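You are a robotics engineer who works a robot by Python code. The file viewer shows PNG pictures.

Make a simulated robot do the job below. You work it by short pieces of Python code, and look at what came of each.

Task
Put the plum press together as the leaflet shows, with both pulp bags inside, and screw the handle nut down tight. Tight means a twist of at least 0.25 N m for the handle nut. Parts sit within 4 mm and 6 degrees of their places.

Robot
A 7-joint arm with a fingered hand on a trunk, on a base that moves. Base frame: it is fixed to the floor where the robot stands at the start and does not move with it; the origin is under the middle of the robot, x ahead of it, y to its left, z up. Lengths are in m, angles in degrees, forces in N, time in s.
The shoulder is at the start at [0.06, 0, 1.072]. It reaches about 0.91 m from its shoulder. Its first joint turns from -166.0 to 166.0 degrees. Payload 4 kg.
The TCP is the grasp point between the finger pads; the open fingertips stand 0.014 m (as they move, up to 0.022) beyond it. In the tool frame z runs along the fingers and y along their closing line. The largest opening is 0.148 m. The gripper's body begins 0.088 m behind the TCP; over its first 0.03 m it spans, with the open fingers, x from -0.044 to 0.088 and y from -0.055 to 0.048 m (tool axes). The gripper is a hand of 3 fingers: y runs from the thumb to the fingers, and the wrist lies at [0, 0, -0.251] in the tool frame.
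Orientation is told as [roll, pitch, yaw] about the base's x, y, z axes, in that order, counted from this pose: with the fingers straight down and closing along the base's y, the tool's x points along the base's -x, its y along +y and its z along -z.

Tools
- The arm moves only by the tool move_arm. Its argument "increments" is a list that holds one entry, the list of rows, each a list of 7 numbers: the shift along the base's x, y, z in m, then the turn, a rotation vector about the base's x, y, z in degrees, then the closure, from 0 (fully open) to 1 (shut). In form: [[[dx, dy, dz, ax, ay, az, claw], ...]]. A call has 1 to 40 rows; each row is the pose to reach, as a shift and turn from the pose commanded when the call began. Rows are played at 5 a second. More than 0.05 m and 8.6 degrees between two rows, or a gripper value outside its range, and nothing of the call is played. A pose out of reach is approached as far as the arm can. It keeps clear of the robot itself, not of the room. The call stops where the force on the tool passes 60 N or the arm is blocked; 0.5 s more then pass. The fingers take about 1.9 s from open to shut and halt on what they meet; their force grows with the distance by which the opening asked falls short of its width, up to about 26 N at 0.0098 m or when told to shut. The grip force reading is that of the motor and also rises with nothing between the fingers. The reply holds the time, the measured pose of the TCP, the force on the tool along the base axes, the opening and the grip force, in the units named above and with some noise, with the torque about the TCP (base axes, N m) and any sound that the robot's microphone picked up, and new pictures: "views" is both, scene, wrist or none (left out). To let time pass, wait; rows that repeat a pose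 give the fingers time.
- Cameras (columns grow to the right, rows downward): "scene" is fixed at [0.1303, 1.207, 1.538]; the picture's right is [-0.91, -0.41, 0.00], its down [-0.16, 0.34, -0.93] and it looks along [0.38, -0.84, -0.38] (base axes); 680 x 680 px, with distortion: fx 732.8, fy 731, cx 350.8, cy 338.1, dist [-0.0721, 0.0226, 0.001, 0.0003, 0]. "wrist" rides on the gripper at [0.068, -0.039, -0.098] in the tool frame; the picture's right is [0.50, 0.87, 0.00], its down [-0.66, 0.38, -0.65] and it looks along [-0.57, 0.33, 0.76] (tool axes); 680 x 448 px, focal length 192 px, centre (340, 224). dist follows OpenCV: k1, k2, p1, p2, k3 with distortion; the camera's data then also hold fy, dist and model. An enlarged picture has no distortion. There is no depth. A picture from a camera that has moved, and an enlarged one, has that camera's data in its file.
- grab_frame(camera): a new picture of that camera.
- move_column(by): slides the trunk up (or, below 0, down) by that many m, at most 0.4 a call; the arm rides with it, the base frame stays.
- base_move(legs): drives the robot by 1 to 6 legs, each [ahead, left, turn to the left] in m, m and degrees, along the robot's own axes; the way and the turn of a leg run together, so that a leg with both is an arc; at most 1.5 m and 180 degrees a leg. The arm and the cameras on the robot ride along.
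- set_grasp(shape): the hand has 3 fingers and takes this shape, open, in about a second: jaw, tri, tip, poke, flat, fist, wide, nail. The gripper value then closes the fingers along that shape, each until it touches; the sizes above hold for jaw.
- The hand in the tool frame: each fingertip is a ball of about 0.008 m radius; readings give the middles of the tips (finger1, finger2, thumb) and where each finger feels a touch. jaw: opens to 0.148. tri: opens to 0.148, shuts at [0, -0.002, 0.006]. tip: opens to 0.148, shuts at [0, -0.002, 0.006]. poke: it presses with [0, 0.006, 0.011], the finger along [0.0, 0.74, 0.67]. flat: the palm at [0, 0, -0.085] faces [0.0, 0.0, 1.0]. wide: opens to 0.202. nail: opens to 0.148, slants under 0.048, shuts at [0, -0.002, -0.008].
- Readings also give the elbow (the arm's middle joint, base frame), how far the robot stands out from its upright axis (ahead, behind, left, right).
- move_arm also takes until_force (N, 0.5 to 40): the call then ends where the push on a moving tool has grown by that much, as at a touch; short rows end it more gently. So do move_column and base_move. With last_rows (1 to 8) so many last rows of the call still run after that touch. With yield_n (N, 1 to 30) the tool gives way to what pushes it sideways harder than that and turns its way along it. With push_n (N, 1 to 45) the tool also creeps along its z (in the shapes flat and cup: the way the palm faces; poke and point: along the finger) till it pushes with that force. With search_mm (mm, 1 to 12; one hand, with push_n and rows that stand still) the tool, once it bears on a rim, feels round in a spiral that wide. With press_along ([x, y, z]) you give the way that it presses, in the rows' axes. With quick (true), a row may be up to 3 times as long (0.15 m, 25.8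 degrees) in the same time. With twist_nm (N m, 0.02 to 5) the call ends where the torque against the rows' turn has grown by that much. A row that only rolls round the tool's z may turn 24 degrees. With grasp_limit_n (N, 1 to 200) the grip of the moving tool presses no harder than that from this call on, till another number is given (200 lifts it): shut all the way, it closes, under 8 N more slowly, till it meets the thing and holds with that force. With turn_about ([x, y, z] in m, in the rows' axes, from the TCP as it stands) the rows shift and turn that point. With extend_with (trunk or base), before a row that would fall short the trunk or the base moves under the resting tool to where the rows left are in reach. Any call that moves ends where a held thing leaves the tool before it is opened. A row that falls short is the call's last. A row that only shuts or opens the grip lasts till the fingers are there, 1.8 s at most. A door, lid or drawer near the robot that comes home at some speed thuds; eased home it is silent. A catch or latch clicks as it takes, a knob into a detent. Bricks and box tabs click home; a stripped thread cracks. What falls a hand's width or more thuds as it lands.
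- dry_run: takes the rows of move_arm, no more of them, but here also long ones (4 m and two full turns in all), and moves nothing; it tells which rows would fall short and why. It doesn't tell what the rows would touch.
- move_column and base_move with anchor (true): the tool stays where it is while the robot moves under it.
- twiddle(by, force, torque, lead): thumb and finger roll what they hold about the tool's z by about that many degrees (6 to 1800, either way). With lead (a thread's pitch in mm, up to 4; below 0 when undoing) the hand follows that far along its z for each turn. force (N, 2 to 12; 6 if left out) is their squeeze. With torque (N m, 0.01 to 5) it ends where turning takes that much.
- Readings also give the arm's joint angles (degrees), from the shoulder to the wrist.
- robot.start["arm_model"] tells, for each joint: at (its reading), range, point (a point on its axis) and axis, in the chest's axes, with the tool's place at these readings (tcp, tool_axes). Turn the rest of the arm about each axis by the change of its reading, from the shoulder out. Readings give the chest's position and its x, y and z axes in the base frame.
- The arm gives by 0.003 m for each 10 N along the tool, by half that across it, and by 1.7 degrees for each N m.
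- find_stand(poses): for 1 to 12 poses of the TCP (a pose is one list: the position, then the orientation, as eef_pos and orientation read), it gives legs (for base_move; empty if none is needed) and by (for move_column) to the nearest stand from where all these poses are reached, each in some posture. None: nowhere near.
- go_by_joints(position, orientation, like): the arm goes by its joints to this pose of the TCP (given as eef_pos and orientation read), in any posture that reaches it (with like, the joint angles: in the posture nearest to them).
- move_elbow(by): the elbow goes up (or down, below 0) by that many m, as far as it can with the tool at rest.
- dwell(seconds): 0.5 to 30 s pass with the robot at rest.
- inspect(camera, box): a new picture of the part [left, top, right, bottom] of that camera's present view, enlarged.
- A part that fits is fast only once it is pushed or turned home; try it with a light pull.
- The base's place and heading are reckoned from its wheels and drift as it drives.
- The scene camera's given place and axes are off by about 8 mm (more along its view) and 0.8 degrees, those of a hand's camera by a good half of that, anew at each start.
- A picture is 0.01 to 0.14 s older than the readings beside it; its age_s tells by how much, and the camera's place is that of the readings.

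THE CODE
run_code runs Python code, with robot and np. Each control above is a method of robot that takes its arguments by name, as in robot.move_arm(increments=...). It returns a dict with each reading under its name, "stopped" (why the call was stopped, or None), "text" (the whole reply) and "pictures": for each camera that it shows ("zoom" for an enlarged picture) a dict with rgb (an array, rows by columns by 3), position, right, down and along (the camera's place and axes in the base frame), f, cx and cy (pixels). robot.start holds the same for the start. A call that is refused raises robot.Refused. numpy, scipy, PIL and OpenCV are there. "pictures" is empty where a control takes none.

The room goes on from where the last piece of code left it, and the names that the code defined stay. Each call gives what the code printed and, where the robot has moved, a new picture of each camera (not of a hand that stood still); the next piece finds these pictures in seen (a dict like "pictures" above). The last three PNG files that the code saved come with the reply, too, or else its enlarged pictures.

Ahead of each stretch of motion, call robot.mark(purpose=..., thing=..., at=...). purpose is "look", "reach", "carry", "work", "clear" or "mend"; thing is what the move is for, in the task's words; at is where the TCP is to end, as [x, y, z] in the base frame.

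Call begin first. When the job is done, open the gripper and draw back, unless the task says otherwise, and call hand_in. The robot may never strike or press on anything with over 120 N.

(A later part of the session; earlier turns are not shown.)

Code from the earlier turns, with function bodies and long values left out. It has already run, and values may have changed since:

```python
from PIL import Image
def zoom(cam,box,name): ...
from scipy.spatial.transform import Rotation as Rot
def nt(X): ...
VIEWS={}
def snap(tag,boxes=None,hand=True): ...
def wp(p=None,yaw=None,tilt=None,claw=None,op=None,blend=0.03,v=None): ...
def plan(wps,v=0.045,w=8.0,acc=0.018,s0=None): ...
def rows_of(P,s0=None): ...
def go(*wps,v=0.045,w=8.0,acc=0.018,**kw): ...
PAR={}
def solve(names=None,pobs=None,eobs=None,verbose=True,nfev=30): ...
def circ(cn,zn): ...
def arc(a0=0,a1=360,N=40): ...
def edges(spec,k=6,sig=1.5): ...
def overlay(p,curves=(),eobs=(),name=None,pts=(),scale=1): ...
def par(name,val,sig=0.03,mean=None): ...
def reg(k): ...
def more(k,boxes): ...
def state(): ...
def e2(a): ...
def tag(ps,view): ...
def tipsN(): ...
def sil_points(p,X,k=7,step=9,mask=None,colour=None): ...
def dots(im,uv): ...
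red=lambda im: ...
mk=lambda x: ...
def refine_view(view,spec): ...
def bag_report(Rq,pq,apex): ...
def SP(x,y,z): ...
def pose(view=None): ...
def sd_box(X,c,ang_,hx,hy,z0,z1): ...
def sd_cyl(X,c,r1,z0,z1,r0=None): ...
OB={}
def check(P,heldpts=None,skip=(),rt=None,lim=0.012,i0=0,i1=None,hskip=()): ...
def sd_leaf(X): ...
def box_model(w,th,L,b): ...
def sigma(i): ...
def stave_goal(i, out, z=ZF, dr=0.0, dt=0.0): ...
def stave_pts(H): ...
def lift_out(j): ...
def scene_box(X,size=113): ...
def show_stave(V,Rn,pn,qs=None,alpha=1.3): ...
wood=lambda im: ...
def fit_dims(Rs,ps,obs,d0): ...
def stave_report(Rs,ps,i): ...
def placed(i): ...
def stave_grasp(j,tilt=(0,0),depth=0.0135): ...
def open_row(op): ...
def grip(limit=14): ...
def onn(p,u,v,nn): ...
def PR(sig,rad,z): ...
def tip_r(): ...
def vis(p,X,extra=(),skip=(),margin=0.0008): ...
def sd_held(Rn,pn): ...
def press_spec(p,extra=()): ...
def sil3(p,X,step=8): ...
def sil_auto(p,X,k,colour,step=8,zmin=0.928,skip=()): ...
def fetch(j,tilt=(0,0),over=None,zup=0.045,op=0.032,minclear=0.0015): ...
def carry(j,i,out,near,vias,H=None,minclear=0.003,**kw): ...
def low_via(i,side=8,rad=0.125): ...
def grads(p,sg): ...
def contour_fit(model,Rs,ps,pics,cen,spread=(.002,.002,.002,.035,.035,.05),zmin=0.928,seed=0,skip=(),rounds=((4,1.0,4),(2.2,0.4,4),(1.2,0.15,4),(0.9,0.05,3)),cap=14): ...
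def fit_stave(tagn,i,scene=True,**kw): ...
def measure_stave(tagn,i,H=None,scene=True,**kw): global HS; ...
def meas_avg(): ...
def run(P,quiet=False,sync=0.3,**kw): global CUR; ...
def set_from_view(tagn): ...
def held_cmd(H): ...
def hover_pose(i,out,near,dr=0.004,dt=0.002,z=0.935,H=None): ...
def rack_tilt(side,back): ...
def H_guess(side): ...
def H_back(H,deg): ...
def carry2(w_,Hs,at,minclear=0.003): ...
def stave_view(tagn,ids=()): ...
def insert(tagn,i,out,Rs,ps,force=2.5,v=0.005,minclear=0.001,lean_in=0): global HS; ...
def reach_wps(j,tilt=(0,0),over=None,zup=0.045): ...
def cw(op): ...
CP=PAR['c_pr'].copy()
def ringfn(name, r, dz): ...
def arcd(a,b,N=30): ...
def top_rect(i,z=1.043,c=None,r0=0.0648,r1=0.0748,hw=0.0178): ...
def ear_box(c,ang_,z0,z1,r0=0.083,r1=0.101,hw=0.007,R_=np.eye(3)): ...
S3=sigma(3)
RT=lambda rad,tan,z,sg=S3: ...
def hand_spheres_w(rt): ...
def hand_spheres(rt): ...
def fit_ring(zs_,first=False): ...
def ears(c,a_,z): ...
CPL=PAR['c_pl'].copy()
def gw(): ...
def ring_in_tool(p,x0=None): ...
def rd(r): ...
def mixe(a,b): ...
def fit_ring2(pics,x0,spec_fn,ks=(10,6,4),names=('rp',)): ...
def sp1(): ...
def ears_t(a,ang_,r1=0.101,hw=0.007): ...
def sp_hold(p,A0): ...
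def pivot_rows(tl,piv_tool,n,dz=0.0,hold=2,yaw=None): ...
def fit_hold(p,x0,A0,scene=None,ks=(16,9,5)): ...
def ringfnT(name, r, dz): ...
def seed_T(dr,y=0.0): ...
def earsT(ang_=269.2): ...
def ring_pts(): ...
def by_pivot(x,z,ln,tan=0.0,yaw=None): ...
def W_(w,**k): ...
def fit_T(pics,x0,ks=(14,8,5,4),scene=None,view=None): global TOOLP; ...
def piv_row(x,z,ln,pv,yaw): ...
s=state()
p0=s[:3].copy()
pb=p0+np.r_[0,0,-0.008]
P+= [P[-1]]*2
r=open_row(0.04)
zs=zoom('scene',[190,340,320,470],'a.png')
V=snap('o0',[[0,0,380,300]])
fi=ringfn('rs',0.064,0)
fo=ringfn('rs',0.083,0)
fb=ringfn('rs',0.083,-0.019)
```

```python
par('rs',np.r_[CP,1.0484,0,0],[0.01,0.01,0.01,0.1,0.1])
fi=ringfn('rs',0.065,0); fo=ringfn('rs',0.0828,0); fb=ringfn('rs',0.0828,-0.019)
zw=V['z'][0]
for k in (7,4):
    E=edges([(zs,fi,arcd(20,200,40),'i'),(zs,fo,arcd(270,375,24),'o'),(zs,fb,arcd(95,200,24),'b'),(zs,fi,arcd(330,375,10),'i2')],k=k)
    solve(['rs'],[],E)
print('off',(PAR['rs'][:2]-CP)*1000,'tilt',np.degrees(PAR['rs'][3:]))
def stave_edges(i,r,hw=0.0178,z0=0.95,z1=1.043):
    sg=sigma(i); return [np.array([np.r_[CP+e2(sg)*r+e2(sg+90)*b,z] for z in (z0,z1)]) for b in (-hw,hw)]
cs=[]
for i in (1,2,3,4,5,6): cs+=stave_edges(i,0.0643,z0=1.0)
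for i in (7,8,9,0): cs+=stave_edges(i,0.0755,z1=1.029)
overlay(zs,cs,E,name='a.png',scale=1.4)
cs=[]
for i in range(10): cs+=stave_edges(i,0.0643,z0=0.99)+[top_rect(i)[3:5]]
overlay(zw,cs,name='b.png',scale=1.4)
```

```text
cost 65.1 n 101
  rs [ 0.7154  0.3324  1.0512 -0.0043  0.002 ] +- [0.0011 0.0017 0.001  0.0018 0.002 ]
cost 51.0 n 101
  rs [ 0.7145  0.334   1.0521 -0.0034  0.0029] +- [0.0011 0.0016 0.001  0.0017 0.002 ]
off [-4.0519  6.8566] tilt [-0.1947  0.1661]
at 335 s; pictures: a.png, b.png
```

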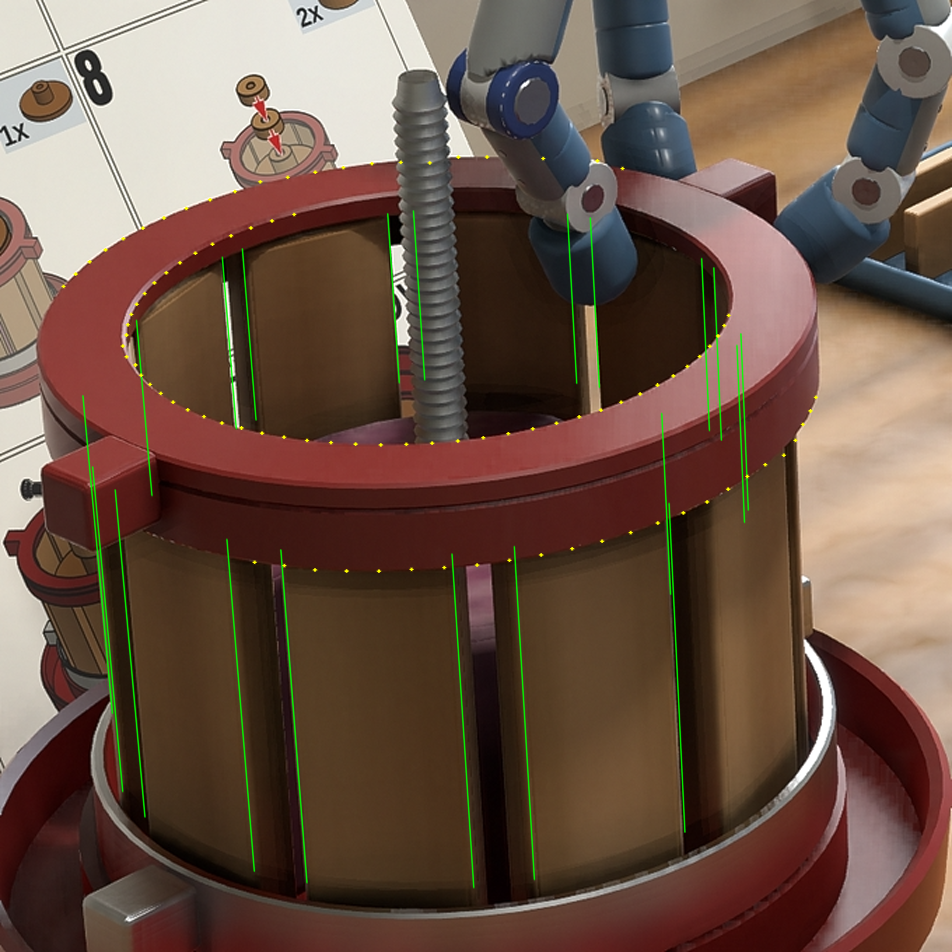

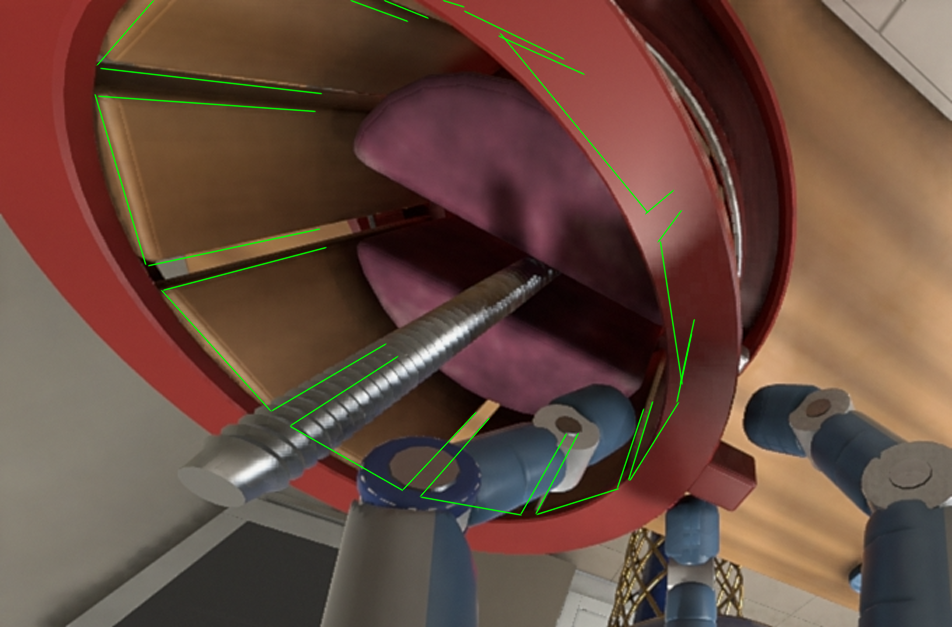

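```python
par('rs',np.r_[CP,1.0484,0,0],[0.01,0.01,0.0003,0.1,0.1]); solve(['rs'],[],E); print('off',(PAR['rs'][:2]-CP)*1000)
def sd_ring(X,c=CP):
    r=np.linalg.norm(X[:,:2]-c,axis=1); dr=np.abs(r-0.0737)-0.0093; dz=np.abs(X[:,2]-1.0389)-0.0095
    return np.hypot(np.maximum(dr,0),np.maximum(dz,0))+np.minimum(np.maximum(dr,dz),0)
OB['ring']=sd_ring
s=state(); print(s, CPL)
YP=-200.0
P=plan([wp(s[:3]+np.r_[e2(S3)*0.002,0.045],blend=0.02,v=0.02),
        wp(np.r_[0.665,0.13,1.11],tilt=(0,0),blend=0.08),
        wp(np.r_[CPL+[0.02,0.045],0.99],yaw=YP,op=0.07,blend=0.05),
        wp(np.r_[CPL,0.945],v=0.03)])
check(P,lim=0.03)
print(robot.dry_run(increments=[rows_of(P)])['text'])
```

```text
cost 62.7 n 101
  rs [ 0.7185  0.3282  1.0487 -0.0047 -0.0023] +- [0.0004 0.0005 0.0003 0.0017 0.0015]
off [-0.0678  1.0276]
[   0.6971    0.2511    1.0471 -195.3       2.887    -0.8158    0.7294] [ 0.4145 -0.4156]
20 rows; reach 0.5518 at 20.0; near: {'spindle': (np.float64(6.4), 0.0, 'h20'), 'pl2': (np.float64(13.3), 0.0, 'h8'), 'pl3': (np.float64(6.7), 0.0, 'h16'), 'pl4': (np.float64(12.8), 0.0, 'h0'), 'ring': (np.float64(5.4), 0.0, 'h0')}
every row is in reach
fingertips at the last pose, as now bent (base frame): [[0.433, -0.437, 0.938], [0.388, -0.421, 0.938], [0.425, -0.39, 0.938]]
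at 335 s; pictures: scene, wrist
```

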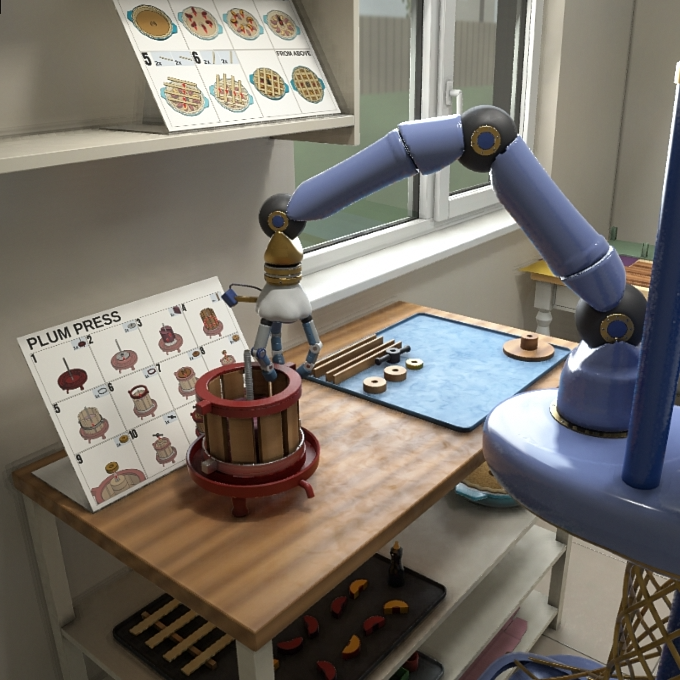

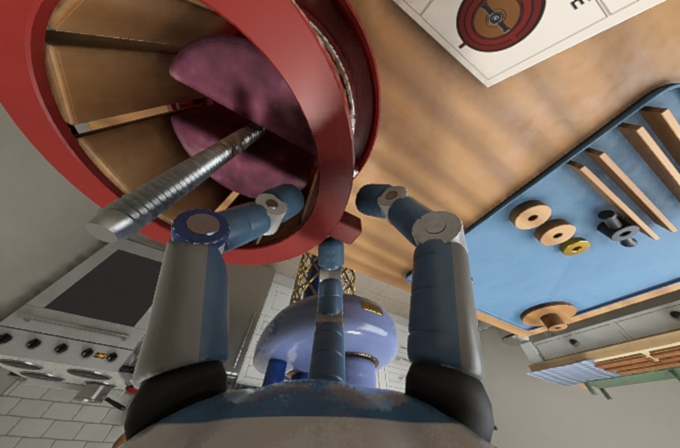

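```python
robot.mark(purpose='reach',thing='pressing plate',at=[float(CPL[0]),float(CPL[1]),0.898])
r=run(P)
V=snap('p0',[[220,110,460,310]]); reg('p0')
print({k:PAR[k] for k in ('c_pl','pl_top','pl_hole','pl_disc','pl_hb')})
overlay(V['z'][0],[circ('c_pl','pl_top'),circ('c_pl','pl_hole'),circ('c_pl','pl_disc')],name='a.png',scale=1.3)
```

```text
t 339.5 p [0.4147, -0.4158, 0.9447] yaw -199.9 tilt [-0.2 -0.2] F [-0.2, 0.9, 0.5] T [-0.03, 0.0, 0.0] op 0.0685 gf 0.0 q [44.3, 46.8, -12.5, 80.7, 11.4, 53.5, 35.0] trunk 0.002
   tips [[0.037, 0.0205, 0.0055], [-0.0371, 0.0209, 0.0059], [0.0003, -0.0422, 0.0064]]
   tcp [ 0.4146 -0.4155  0.9439] meas-cmd [ 0.1  0.1 -1.1] [ 0.1 -0.2 -0.1]
{'c_pl': array([ 0.4145, -0.4156]), 'pl_top': array([0.9059, 0.02  ]), 'pl_hole': array([0.9059, 0.0067]), 'pl_disc': array([0.8755, 0.06  ]), 'pl_hb': array([0.8761, 0.0196])}
at 339 s; pictures: scene, wrist, a.png
```

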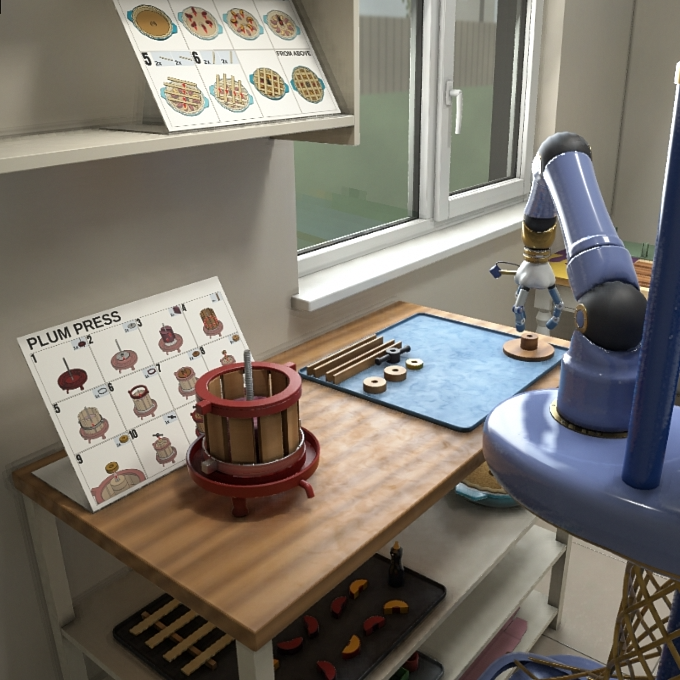

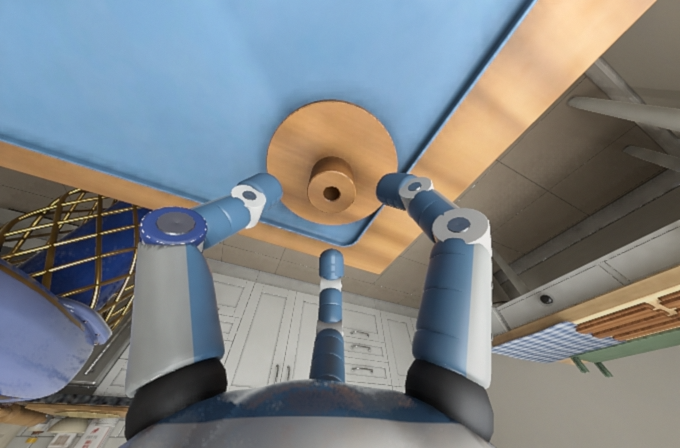

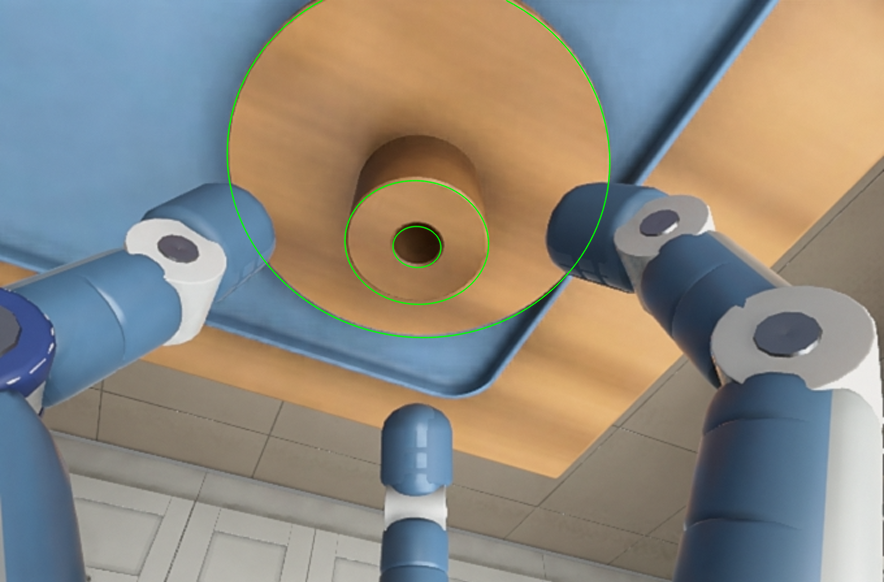

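```python
zw=V['z'][0]
par('c_pl',CPL,0.01); par('pl_top',[0.9059,0.02],[0.0007,0.001]); par('pl_hole',[0.9059,0.0067],[0.0007,0.001]); par('pl_disc',[0.8757,0.06],[0.0007,0.001])
E=edges([(zw,circ('c_pl','pl_top'),arc(0,360,30),'t'),(zw,circ('c_pl','pl_hole'),arc(0,360,20),'h'),(zw,circ('c_pl','pl_disc'),arc(0,360,40),'d')],k=4)
solve(['c_pl','pl_top','pl_hole','pl_disc'],[],E)
CPL=PAR['c_pl'].copy(); print(CPL)
robot.mark(purpose='reach',thing='pressing plate',at=[float(CPL[0]),float(CPL[1]),0.900])
r=go(wp(np.r_[CPL,0.900],op=0.054),v=0.02,quiet=True)
s=state(); s[6]=1
r=run(np.array([s]*5),grasp_limit_n=20); print(rd(r))
```

```text
cost 12.2 n 84
  c_pl [ 0.4157 -0.4157] +- [0.0003 0.0001]
  pl_top [0.9057 0.0196] +- [0.0004 0.0001]
  pl_hole [0.9057 0.0067] +- [0.0004 0.0001]
  pl_disc [0.876  0.0595] +- [0.0005 0.0002]
[ 0.4157 -0.4157]
t 342.6 p [0.4177, -0.4153, 0.899] yaw -199.9 tilt [-0.4 -0.1] F [-0.3, 0.7, -0.1] T [0.01, 0.02, 0.01] op 0.0339 gf 14.5 q [44.6, 51.1, -11.8, 81.3, 12.3, 48.5, 34.5] trunk 0.002
   tips [[0.0206, 0.0113, 0.0053], [-0.0228, 0.0131, 0.006], [0.0001, -0.024, 0.0061]]
   > mean force: [0.11, -0.01, 0.03]
   > touch: [[0.0162, 0.0093, 0.0042], [-0.018, 0.0098, 0.0062], [-0.001, -0.0195, 0.0064]]
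   tcp [ 0.4162 -0.4152  0.8993] meas-cmd [ 0.4  0.4 -0.5] [ 0.1 -0.2 -0. ]
{'z': 0.899, 'F': ['[0.11, -0.01, 0.03]'], 'T': [0.01, 0.02, 0.01], 'touch': ['[[0.0162, 0.0093, 0.0042], [-0.018, 0.0098, 0.0062], [-0.001, -0.0195, 0.0064]]'], 'tips': [[0.0206, 0.0113, 0.0053], [-0.0228, 0.0131, 0.006], [0.0001, -0.024, 0.0061]], 'op': 0.0339, 'gf': 14.5, 'st': None}
at 343 s; pictures: scene, wrist
```

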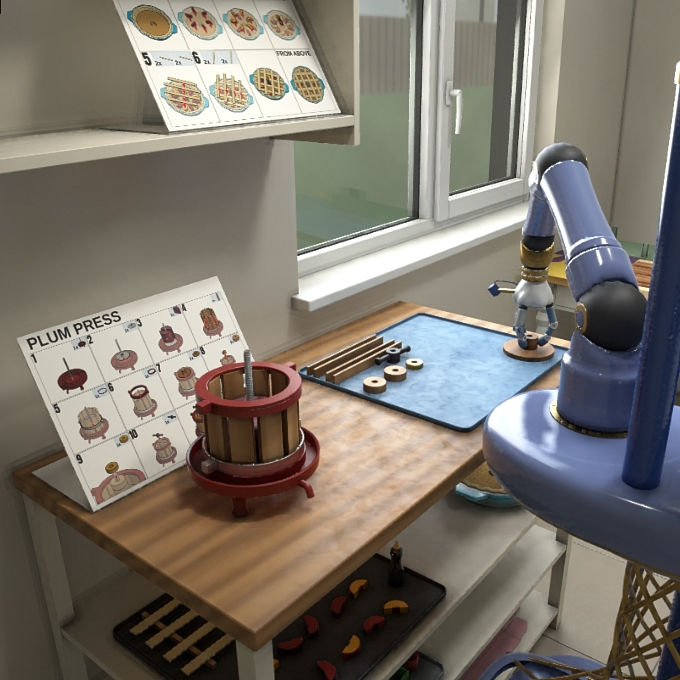

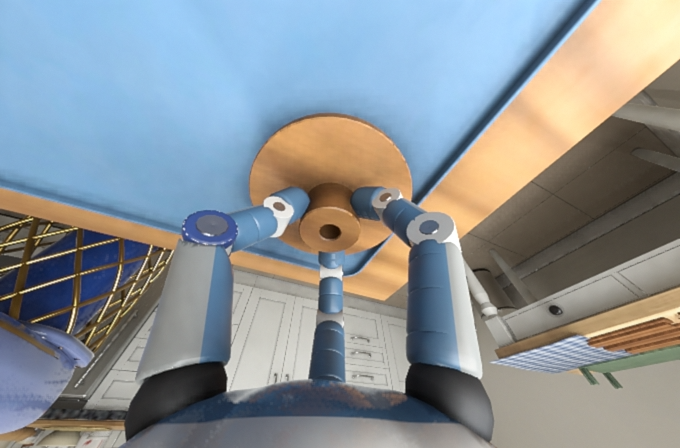

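```python
OB.pop('plate',None)
s=state()
HP=np.array([np.r_[e2(a)*0.06,dz] for a in range(0,360,15) for dz in (0.023,0.0345)]+[np.r_[e2(a)*rr,0.0345] for a in range(0,360,30) for rr in (0.0,0.015,0.03,0.045)])
P=plan([wp(s[:3]+[0.003,0.005,0.06],blend=0.04,v=0.025),
        wp(np.r_[0.625,0.05,1.150],blend=0.10),
        wp(np.r_[CP,1.150],yaw=-195,v=0.035)],v=0.045,acc=0.012)
check(P,HP,lim=0.04,i0=2)
print(robot.dry_run(increments=[rows_of(P)])['text'])
robot.mark(purpose='carry',thing='pressing plate',at=[float(CP[0]),float(CP[1]),1.031])
```

```text
24 rows; reach 0.6196 at 24.0; near: {'spindle': (np.float64(12.4), 21.25, 'held'), 'tray': (np.float64(31.5), 2.0, 'held')}
every row is in reach
fingertips at the last pose, as now bent (base frame): [[0.736, 0.31, 1.145], [0.694, 0.32, 1.144], [0.725, 0.35, 1.144]]
at 343 s; pictures: scene, wrist
```

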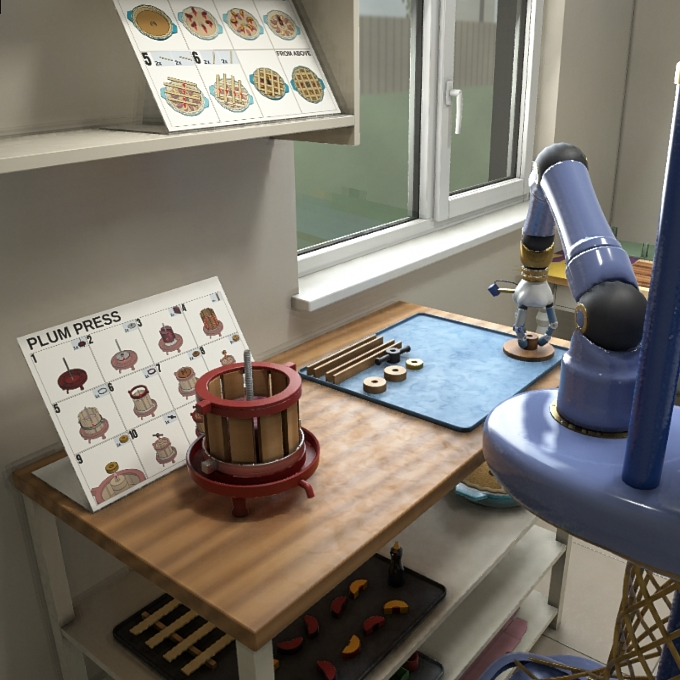

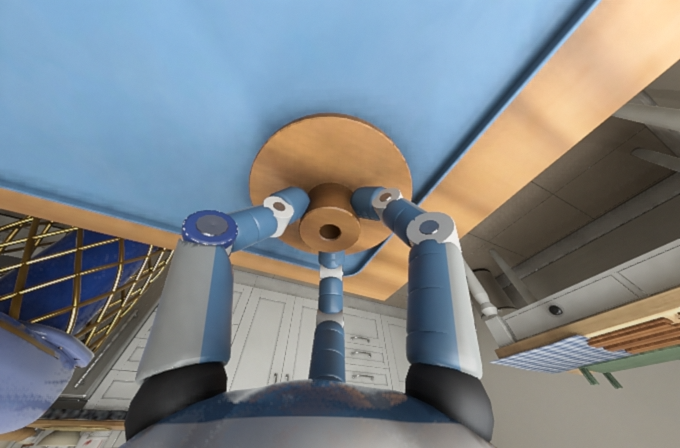

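```python
ZSP=zoom('scene',[205,335,295,425],'sp.png'); tag([ZSP],'scene')
r=run(P); print(rd(r))
V=snap('p1',[[210,60,450,290]]); reg('p1')
zs=zoom('scene',[190,300,320,430],'a.png'); tag([zs],'scene')
m=meas_avg()
par('pp',np.r_[m[:2],m[2]+0.0064,0,0],[0.01,0.01,0.01,0.1,0.1])
ft=ringfn('pp',0.0196,0); fh=ringfn('pp',0.0067,0); fd=ringfn('pp',0.0595,-0.0297); fdb=ringfn('pp',0.0595,-0.0407)
ro=ringfn('rs',0.0828,0); ri=ringfn('rs',0.065,0)
overlay(V['z'][0],[ft,fh,fd,ro,ri],name='b.png',scale=1.4); overlay(zs,[ft,fd,fdb,ro,ri],name='a.png',pts=[np.r_[CP,1.103]],scale=1.3)
```

```text
t 348.0 p [0.7172, 0.3272, 1.1496] yaw -195.3 tilt [-0.2  0.1] F [0.1, 0.1, -2.1] T [0.0, 0.01, 0.0] op 0.0339 gf 20.0 q [-36.2, 39.4, 7.5, 55.5, -4.9, 85.5, 132.4] trunk 0.002
   tips [[0.0208, 0.011, 0.0043], [-0.0221, 0.0125, 0.0059], [0.0001, -0.024, 0.0061]]
   > touch: [[0.0159, 0.009, 0.0053], [-0.0184, 0.0083, 0.0055], [-0.0007, -0.0189, 0.006]]
   tcp [0.7174 0.3281 1.1491] meas-cmd [-1.2  1.  -0.9] [-0.2 -0.1  0.1]
{'z': 1.1496, 'F': [], 'T': [0.0, 0.01, 0.0], 'touch': ['[[0.0159, 0.009, 0.0053], [-0.0184, 0.0083, 0.0055], [-0.0007, -0.0189, 0.006]]'], 'tips': [[0.0208, 0.011, 0.0043], [-0.0221, 0.0125, 0.0059], [0.0001, -0.024, 0.0061]], 'op': 0.0339, 'gf': 20.0, 'st': None}
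at 348 s; pictures: scene, wrist, sp.png, b.png, a.png
```

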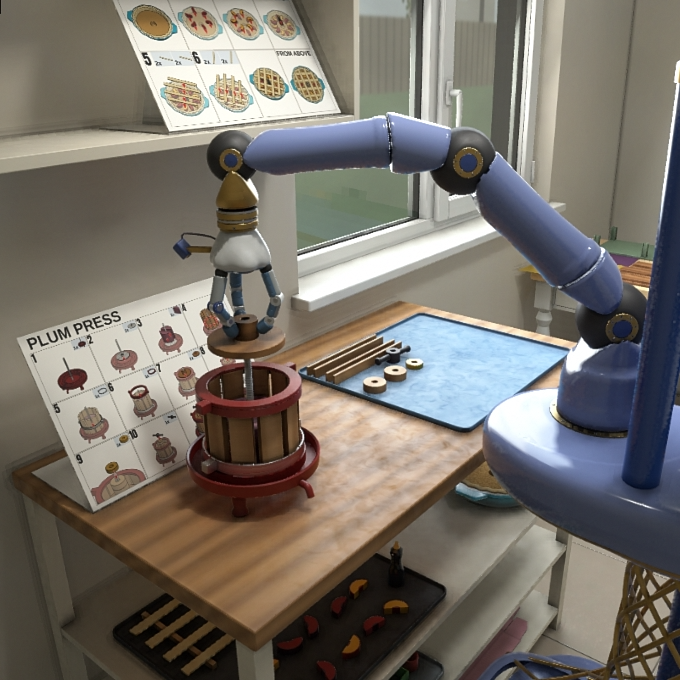

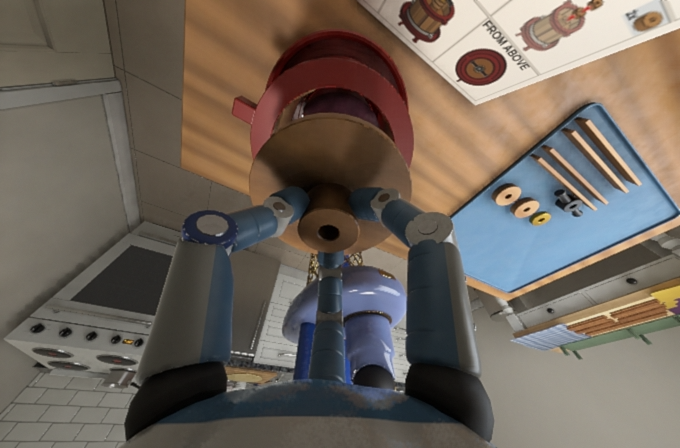

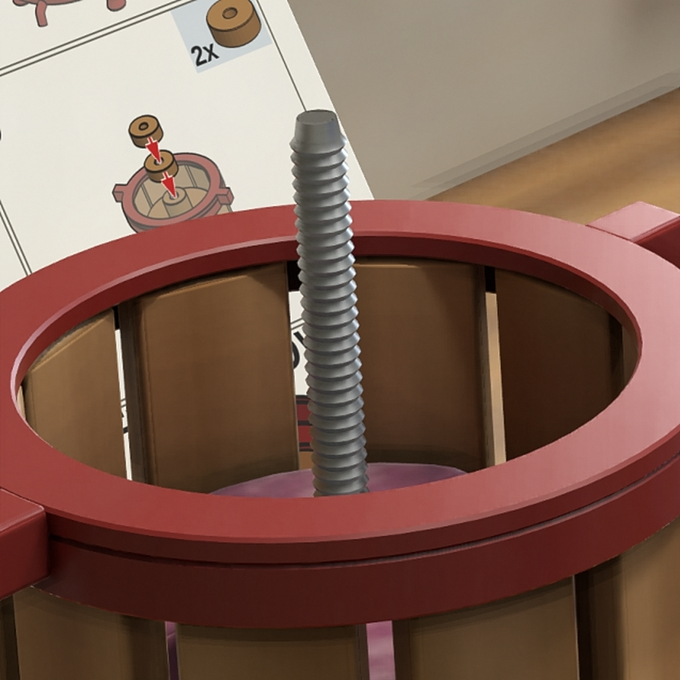

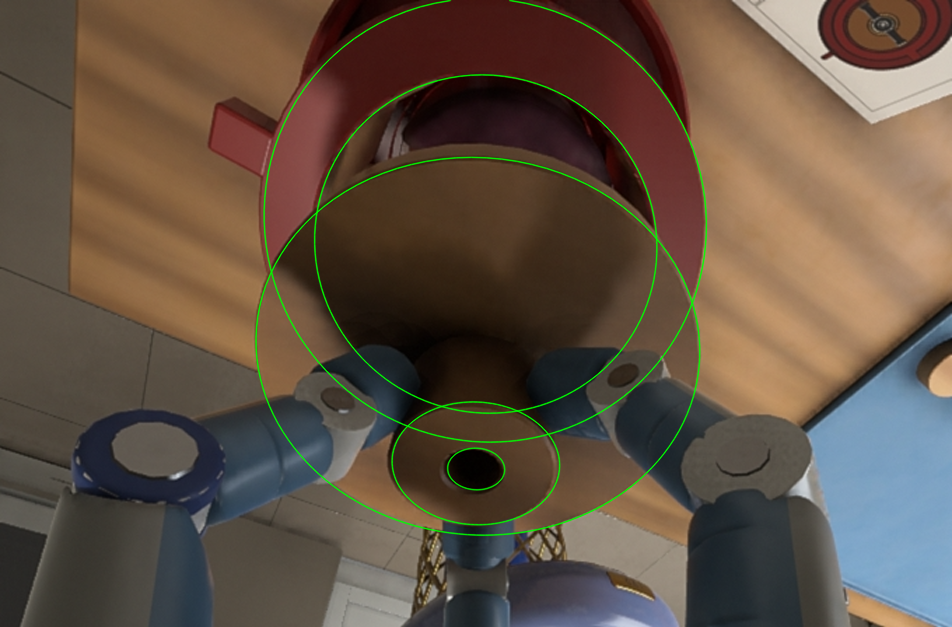

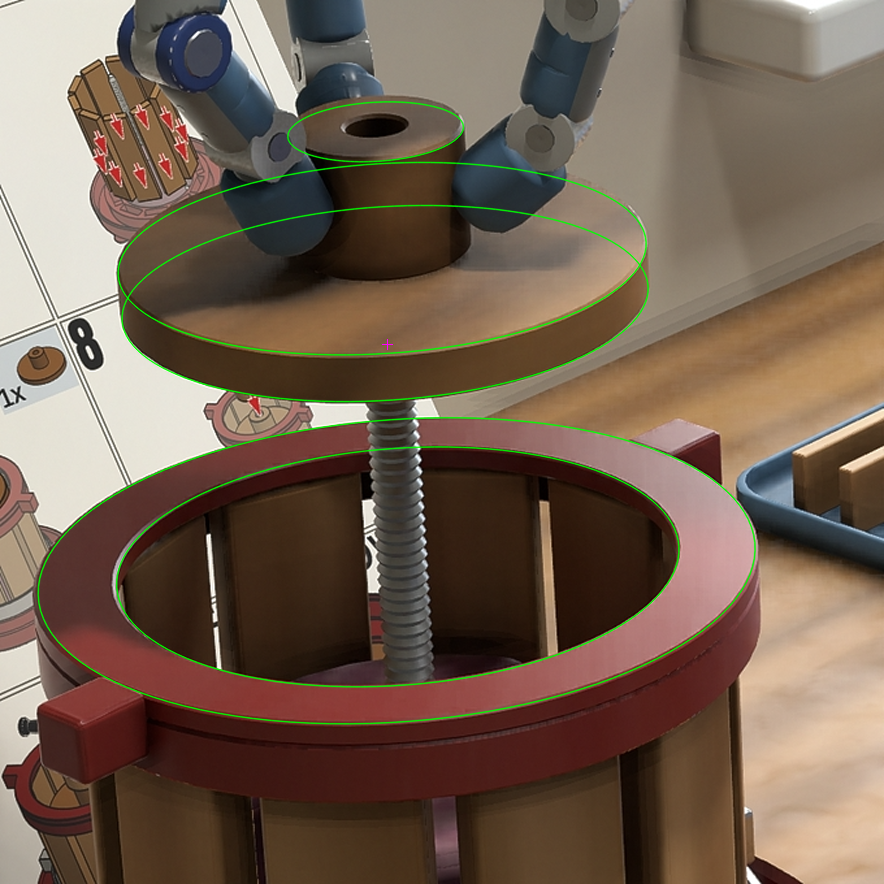

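```python
zw=V['z'][0]; zw2=more('p1',[[230,10,430,150]])[0]
cam_az=np.degrees(np.arctan2(*(zw['position'][:2]-m[:2])[::-1])); print(cam_az)
rb=circ('c_pr','pr_ro'); print(PAR['pr_ro'])
for k in (10,5,4):
    E=edges([(zw,ft,arcd(cam_az+30,cam_az+330,30),'t'),(zw,fh,arc(0,360,20),'h'),(zw,fd,arcd(cam_az-75,cam_az+75,30),'d'),(zw,fd,arcd(cam_az+125,cam_az+160,6),'d2'),(zw,fd,arcd(cam_az-160,cam_az-125,6),'d3'),
             (zw2,ro,arcd(cam_az-70,cam_az+45,24),'ro'),(zw2,ri,arcd(cam_az-55,cam_az+55,24),'ri'),(zw2,rb,arcd(cam_az-45,cam_az+45,24),'rb'),
             (zs,fd,arcd(25,205,30),'sd'),(zs,fdb,arcd(35,195,30),'sdb'),(zs,fh,arc(0,360,14),'sh'),(zs,ft,arcd(60,170,10),'st')],k=k)
    solve(['pp','v_p1'],[],E,verbose=2 if k==4 else False)
a=PAR['pp']; Rp=Rot.from_rotvec([a[3],a[4],0]).as_matrix(); bot=a[:3]+Rp@[0,0,-0.0407]
print('tilt',np.degrees(a[3:]),'bottom',bot,(bot[:2]-CP)*1000,'top',(a[:2]-CP)*1000)
overlay(zw,[ft,fh,fd,ro,ri],E,name='b.png',scale=1.4); overlay(zs,[ft,fd,fdb,fh],E,name='a.png',pts=[np.r_[CP,1.103]],scale=1.3)
overlay(ZSP,[ringfn('tmp5',0.004,0),ringfn('tmp5',0.006,-0.007),ringfn('tmp5',0.006,-0.06)] if par('tmp5',np.r_[CP,1.103,0,0]) is None else [],name='c.png',scale=1.5);
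```

```text
15.450584501293047
[0.9271 0.0858]
cost 159.3 n 247
  pp [ 0.7171  0.3286  1.1561 -0.0173 -0.0135] +- [0.0001 0.0001 0.0001 0.0026 0.0024]
  v_p1 [-0.0004 -0.0004  0.     -0.0007  0.      0.0001] +- [0.0002 0.0002 0.0002 0.0009 0.0007 0.001 ]
tilt [-0.9914 -0.7751] bottom [0.7176 0.3279 1.1154] [-0.8982  0.7208] top [-1.4487  1.4249]
at 348 s; pictures: b.png, a.png, c.png
```

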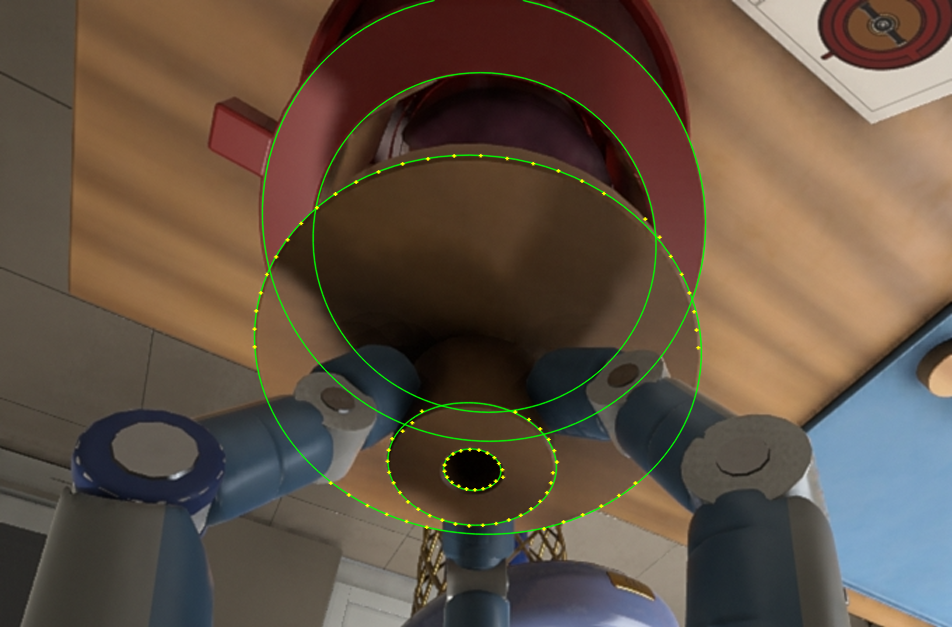

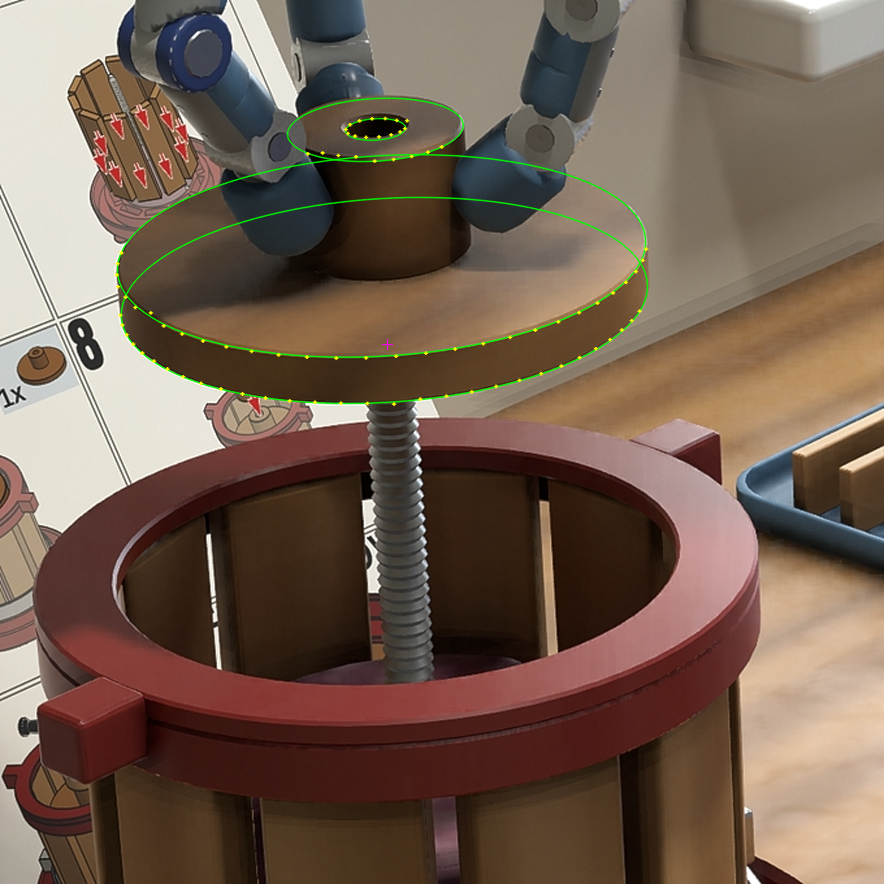

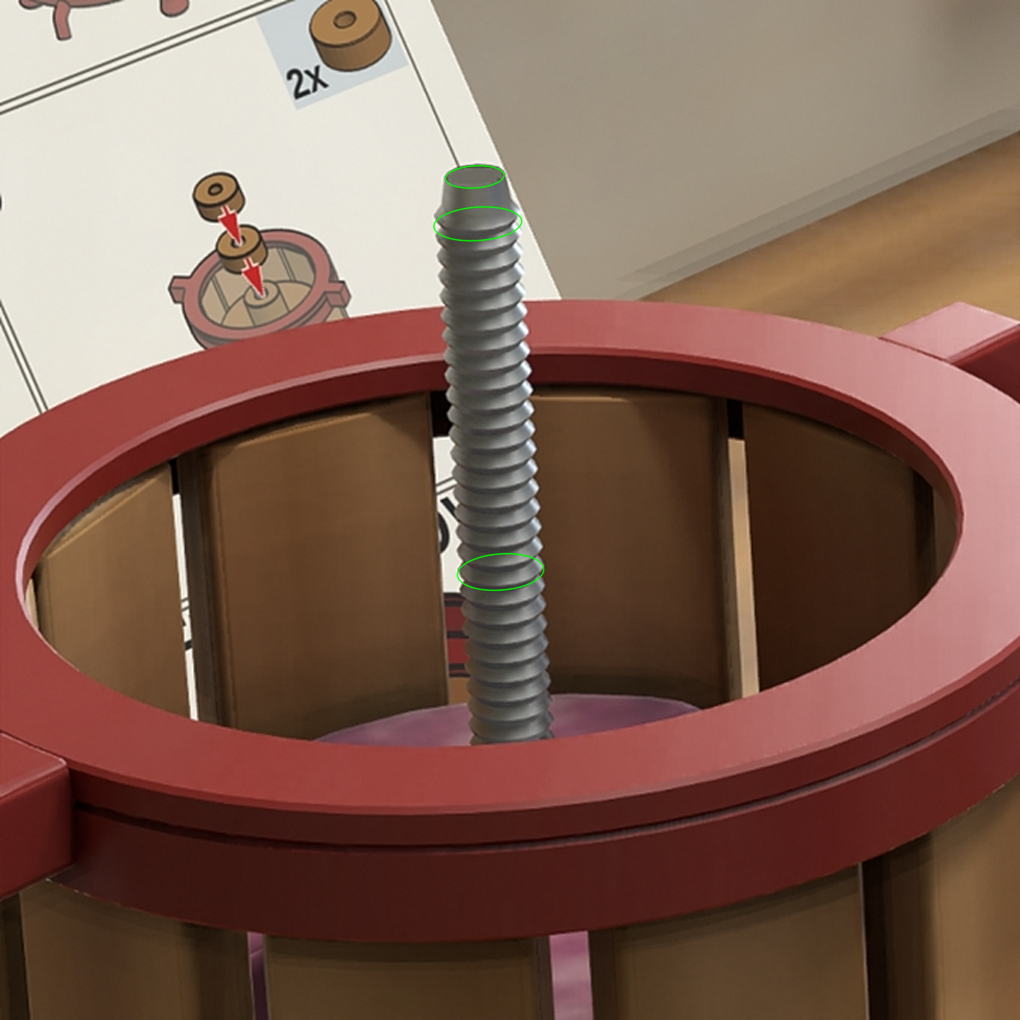

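```python
s=state(); xy=s[:2]+[0.00136,-0.0013]; tl=s[4:6]+[0.9,0.7]
P=plan([wp(np.r_[xy,1.141],tilt=tl,blend=0,v=0.005),wp(np.r_[xy,1.125],blend=0,v=0.004),wp(np.r_[xy,1.04],blend=0,v=0.005),wp(np.r_[xy,1.024],v=0.003)],v=0.005,w=1.0,acc=0.004)
print(len(P)); check(P,HP,lim=0.012,hskip=('spindle','bags'))
robot.mark(purpose='carry',thing='pressing plate',at=[float(xy[0]),float(xy[1]),1.031])
r=run(P,until_force=5); print(rd(r))
zs=zoom('scene',[190,320,320,450],'a.png')
```

```text
29
29 rows; reach 0.6195 at 0.0; near: {'spindle': (np.float64(-5.6), 10.0, 'h16'), 'pl1': (np.float64(4.6), 16.0, 'held'), 'pl2': (np.float64(4.5), 15.75, 'held'), 'pl3': (np.float64(3.5), 18.0, 'held'), 'pl4': (np.float64(3.4), 18.0, 'held'), 'pl5': (np.float64(3.2), 18.0, 'held'), 'pl6': (np.float64(3.4), 18.0, 'held'), 'pl7': (np.float64(4.3), 18.25, 'held'), 'pl8': (np.float64(4.4), 16.0, 'held'), 'pl9': (np.float64(5.0), 16.0, 'held'), 'pl0': (np.float64(5.0), 16.0, 'held'), 'ring': (np.float64(3.4), 17.0, 'held')}
t 354.2 p [0.7209, 0.3264, 1.033] yaw -195.3 tilt [0.5 0.7] F [-0.8, -0.3, 0.1] T [-0.02, -0.07, 0.0] op 0.0339 gf 20.1 q [-35.5, 43.4, 6.5, 69.4, -4.0, 67.9, 131.9] trunk 0.001
   tips [[0.0208, 0.011, 0.0043], [-0.0225, 0.0114, 0.0046], [0.0001, -0.024, 0.0061]]
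   > touch: [[0.0162, 0.009, 0.0052], [-0.0179, 0.0095, 0.0047], [-0.0014, -0.0188, 0.0057]]
   > stopped in row 29: the force on the tool changed by as much as was asked; the commanded pose now lies on the row's line, as far along as the tool got
   tcp [0.7202 0.3265 1.0329] meas-cmd [ 0.7  0.3 -0. ] [-0.2 -0.2  0.1]
{'z': 1.033, 'F': [], 'T': [-0.02, -0.07, 0.0], 'touch': ['[[0.0162, 0.009, 0.0052], [-0.0179, 0.0095, 0.0047], [-0.0014, -0.0188, 0.0057]]'], 'tips': [[0.0208, 0.011, 0.0043], [-0.0225, 0.0114, 0.0046], [0.0001, -0.024, 0.0061]], 'op': 0.0339, 'gf': 20.1, 'st': "stopped in row 29: the force on the tool changed by as much as was asked; the commanded pose now lies on the row's line, as far along as the tool got"}
at 354 s; pictures: scene, wrist, a.png
```

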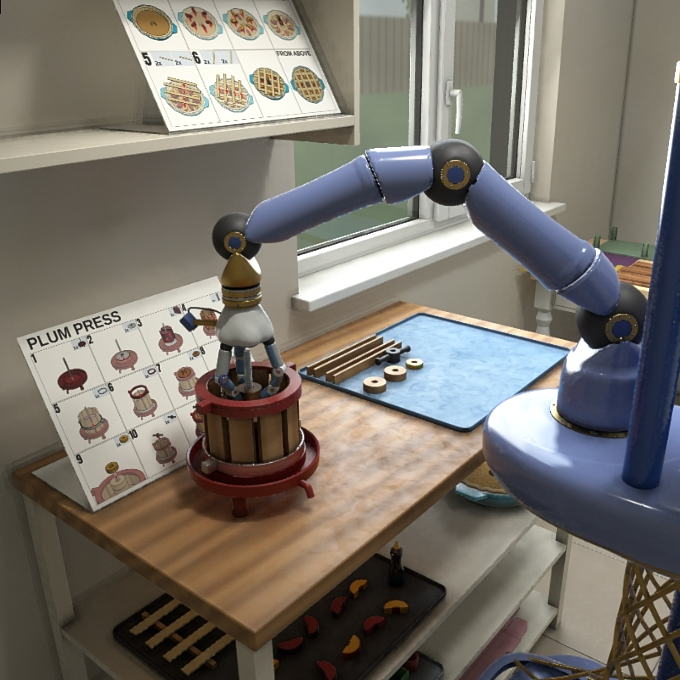

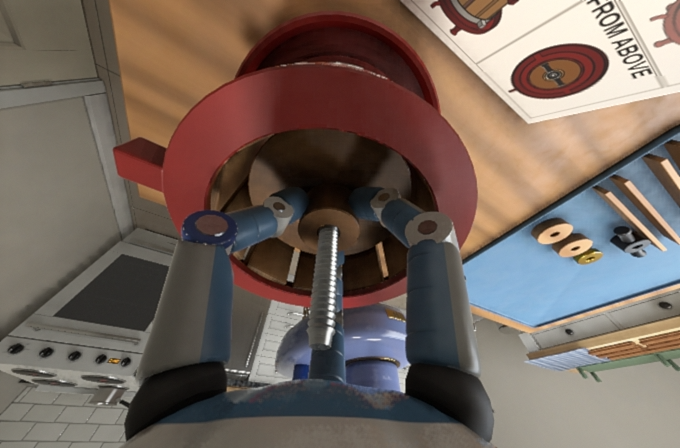

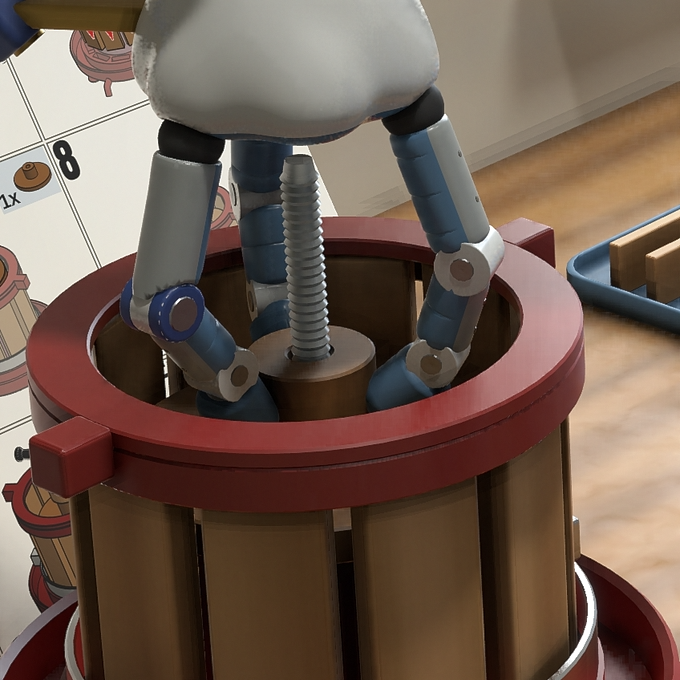

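```python
zs=zoom('scene',[210,340,300,430],'a.png'); tag([zs],'scene')
par('pp',np.r_[CP,1.0395,0,0],[0.0007,0.0007,0.01,0.01,0.01])
for k in (8,4):
    E=edges([(zs,ft,arcd(20,215,20),'st'),(zs,ft,arcd(215,260,5),'st2'),(zs,ft,arcd(335,380,5),'st3')],k=k); solve(['pp'],[],E)
overlay(zs,[ft,fh],E,name='a.png')
Image.fromarray(VIEWS['n1']['z'][4]['rgb']).save('b.png')
print({k:PAR[k] for k in ('blockA','blockB','washer','nut')}, nt(np.r_[CP,0]))
```

```text
cost 25.6 n 32
  pp [ 0.7186  0.3273  1.0394  0.0014 -0.0158] +- [0.0004 0.0006 0.0003 0.006  0.0056]
cost 19.3 n 31
  pp [ 0.7186  0.3272  1.0394  0.0033 -0.0172] +- [0.0004 0.0006 0.0003 0.006  0.0056]
{'blockA': array([ 0.6533, -0.1567,  0.8825]), 'blockB': array([ 0.6722, -0.0841,  0.882 ]), 'washer': array([ 0.6347, -0.2285,  0.8766]), 'nut': array([ 0.6913, -0.24  ,  0.8905])} [0.6129 0.4977 0.    ]
at 354 s; pictures: a.png, b.png
```

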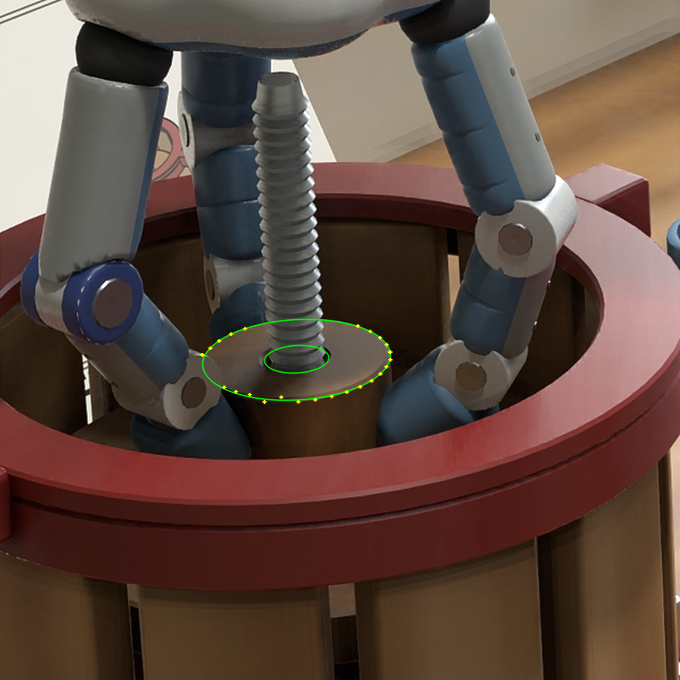

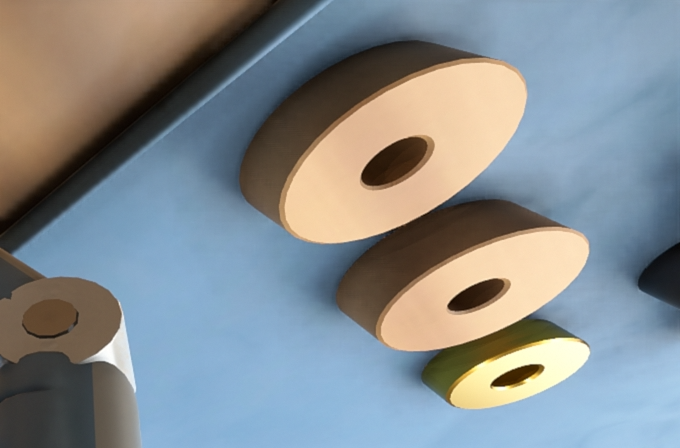

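```python
zn=VIEWS['n1']['z'][4]
zt=zoom('scene',[355,335,435,405],'t.png'); tag([zt],'scene')
par('bB',np.r_[0.6722,-0.0841,0.882,0,0],[0.01,0.01,0.003,1e-4,1e-4]); par('bA',np.r_[0.6533,-0.1567,0.882,0,0],[0.01,0.01,0.003,1e-4,1e-4]); par('wa',np.r_[0.6347,-0.2285,0.8766,0,0],[0.01,0.01,0.003,1e-4,1e-4])
par('bd',[0.0245,0.0078,-0.017],0.004); par('wd',[0.017,0.0075,-0.011],0.004)
F={}
for nm,d in (('bB','bd'),('bA','bd'),('wa','wd')):
    F[nm]=(ringfn(nm,(d,0),0),ringfn(nm,(d,1),0),ringfn(nm,(d,0),(d,2)))
overlay(zn,[f for v in F.values() for f in v],name='a.png',scale=1.3); overlay(zt,[f for v in F.values() for f in v],name='t.png',scale=1.3);
```

```text
at 354 s; pictures: a.png, t.png
```

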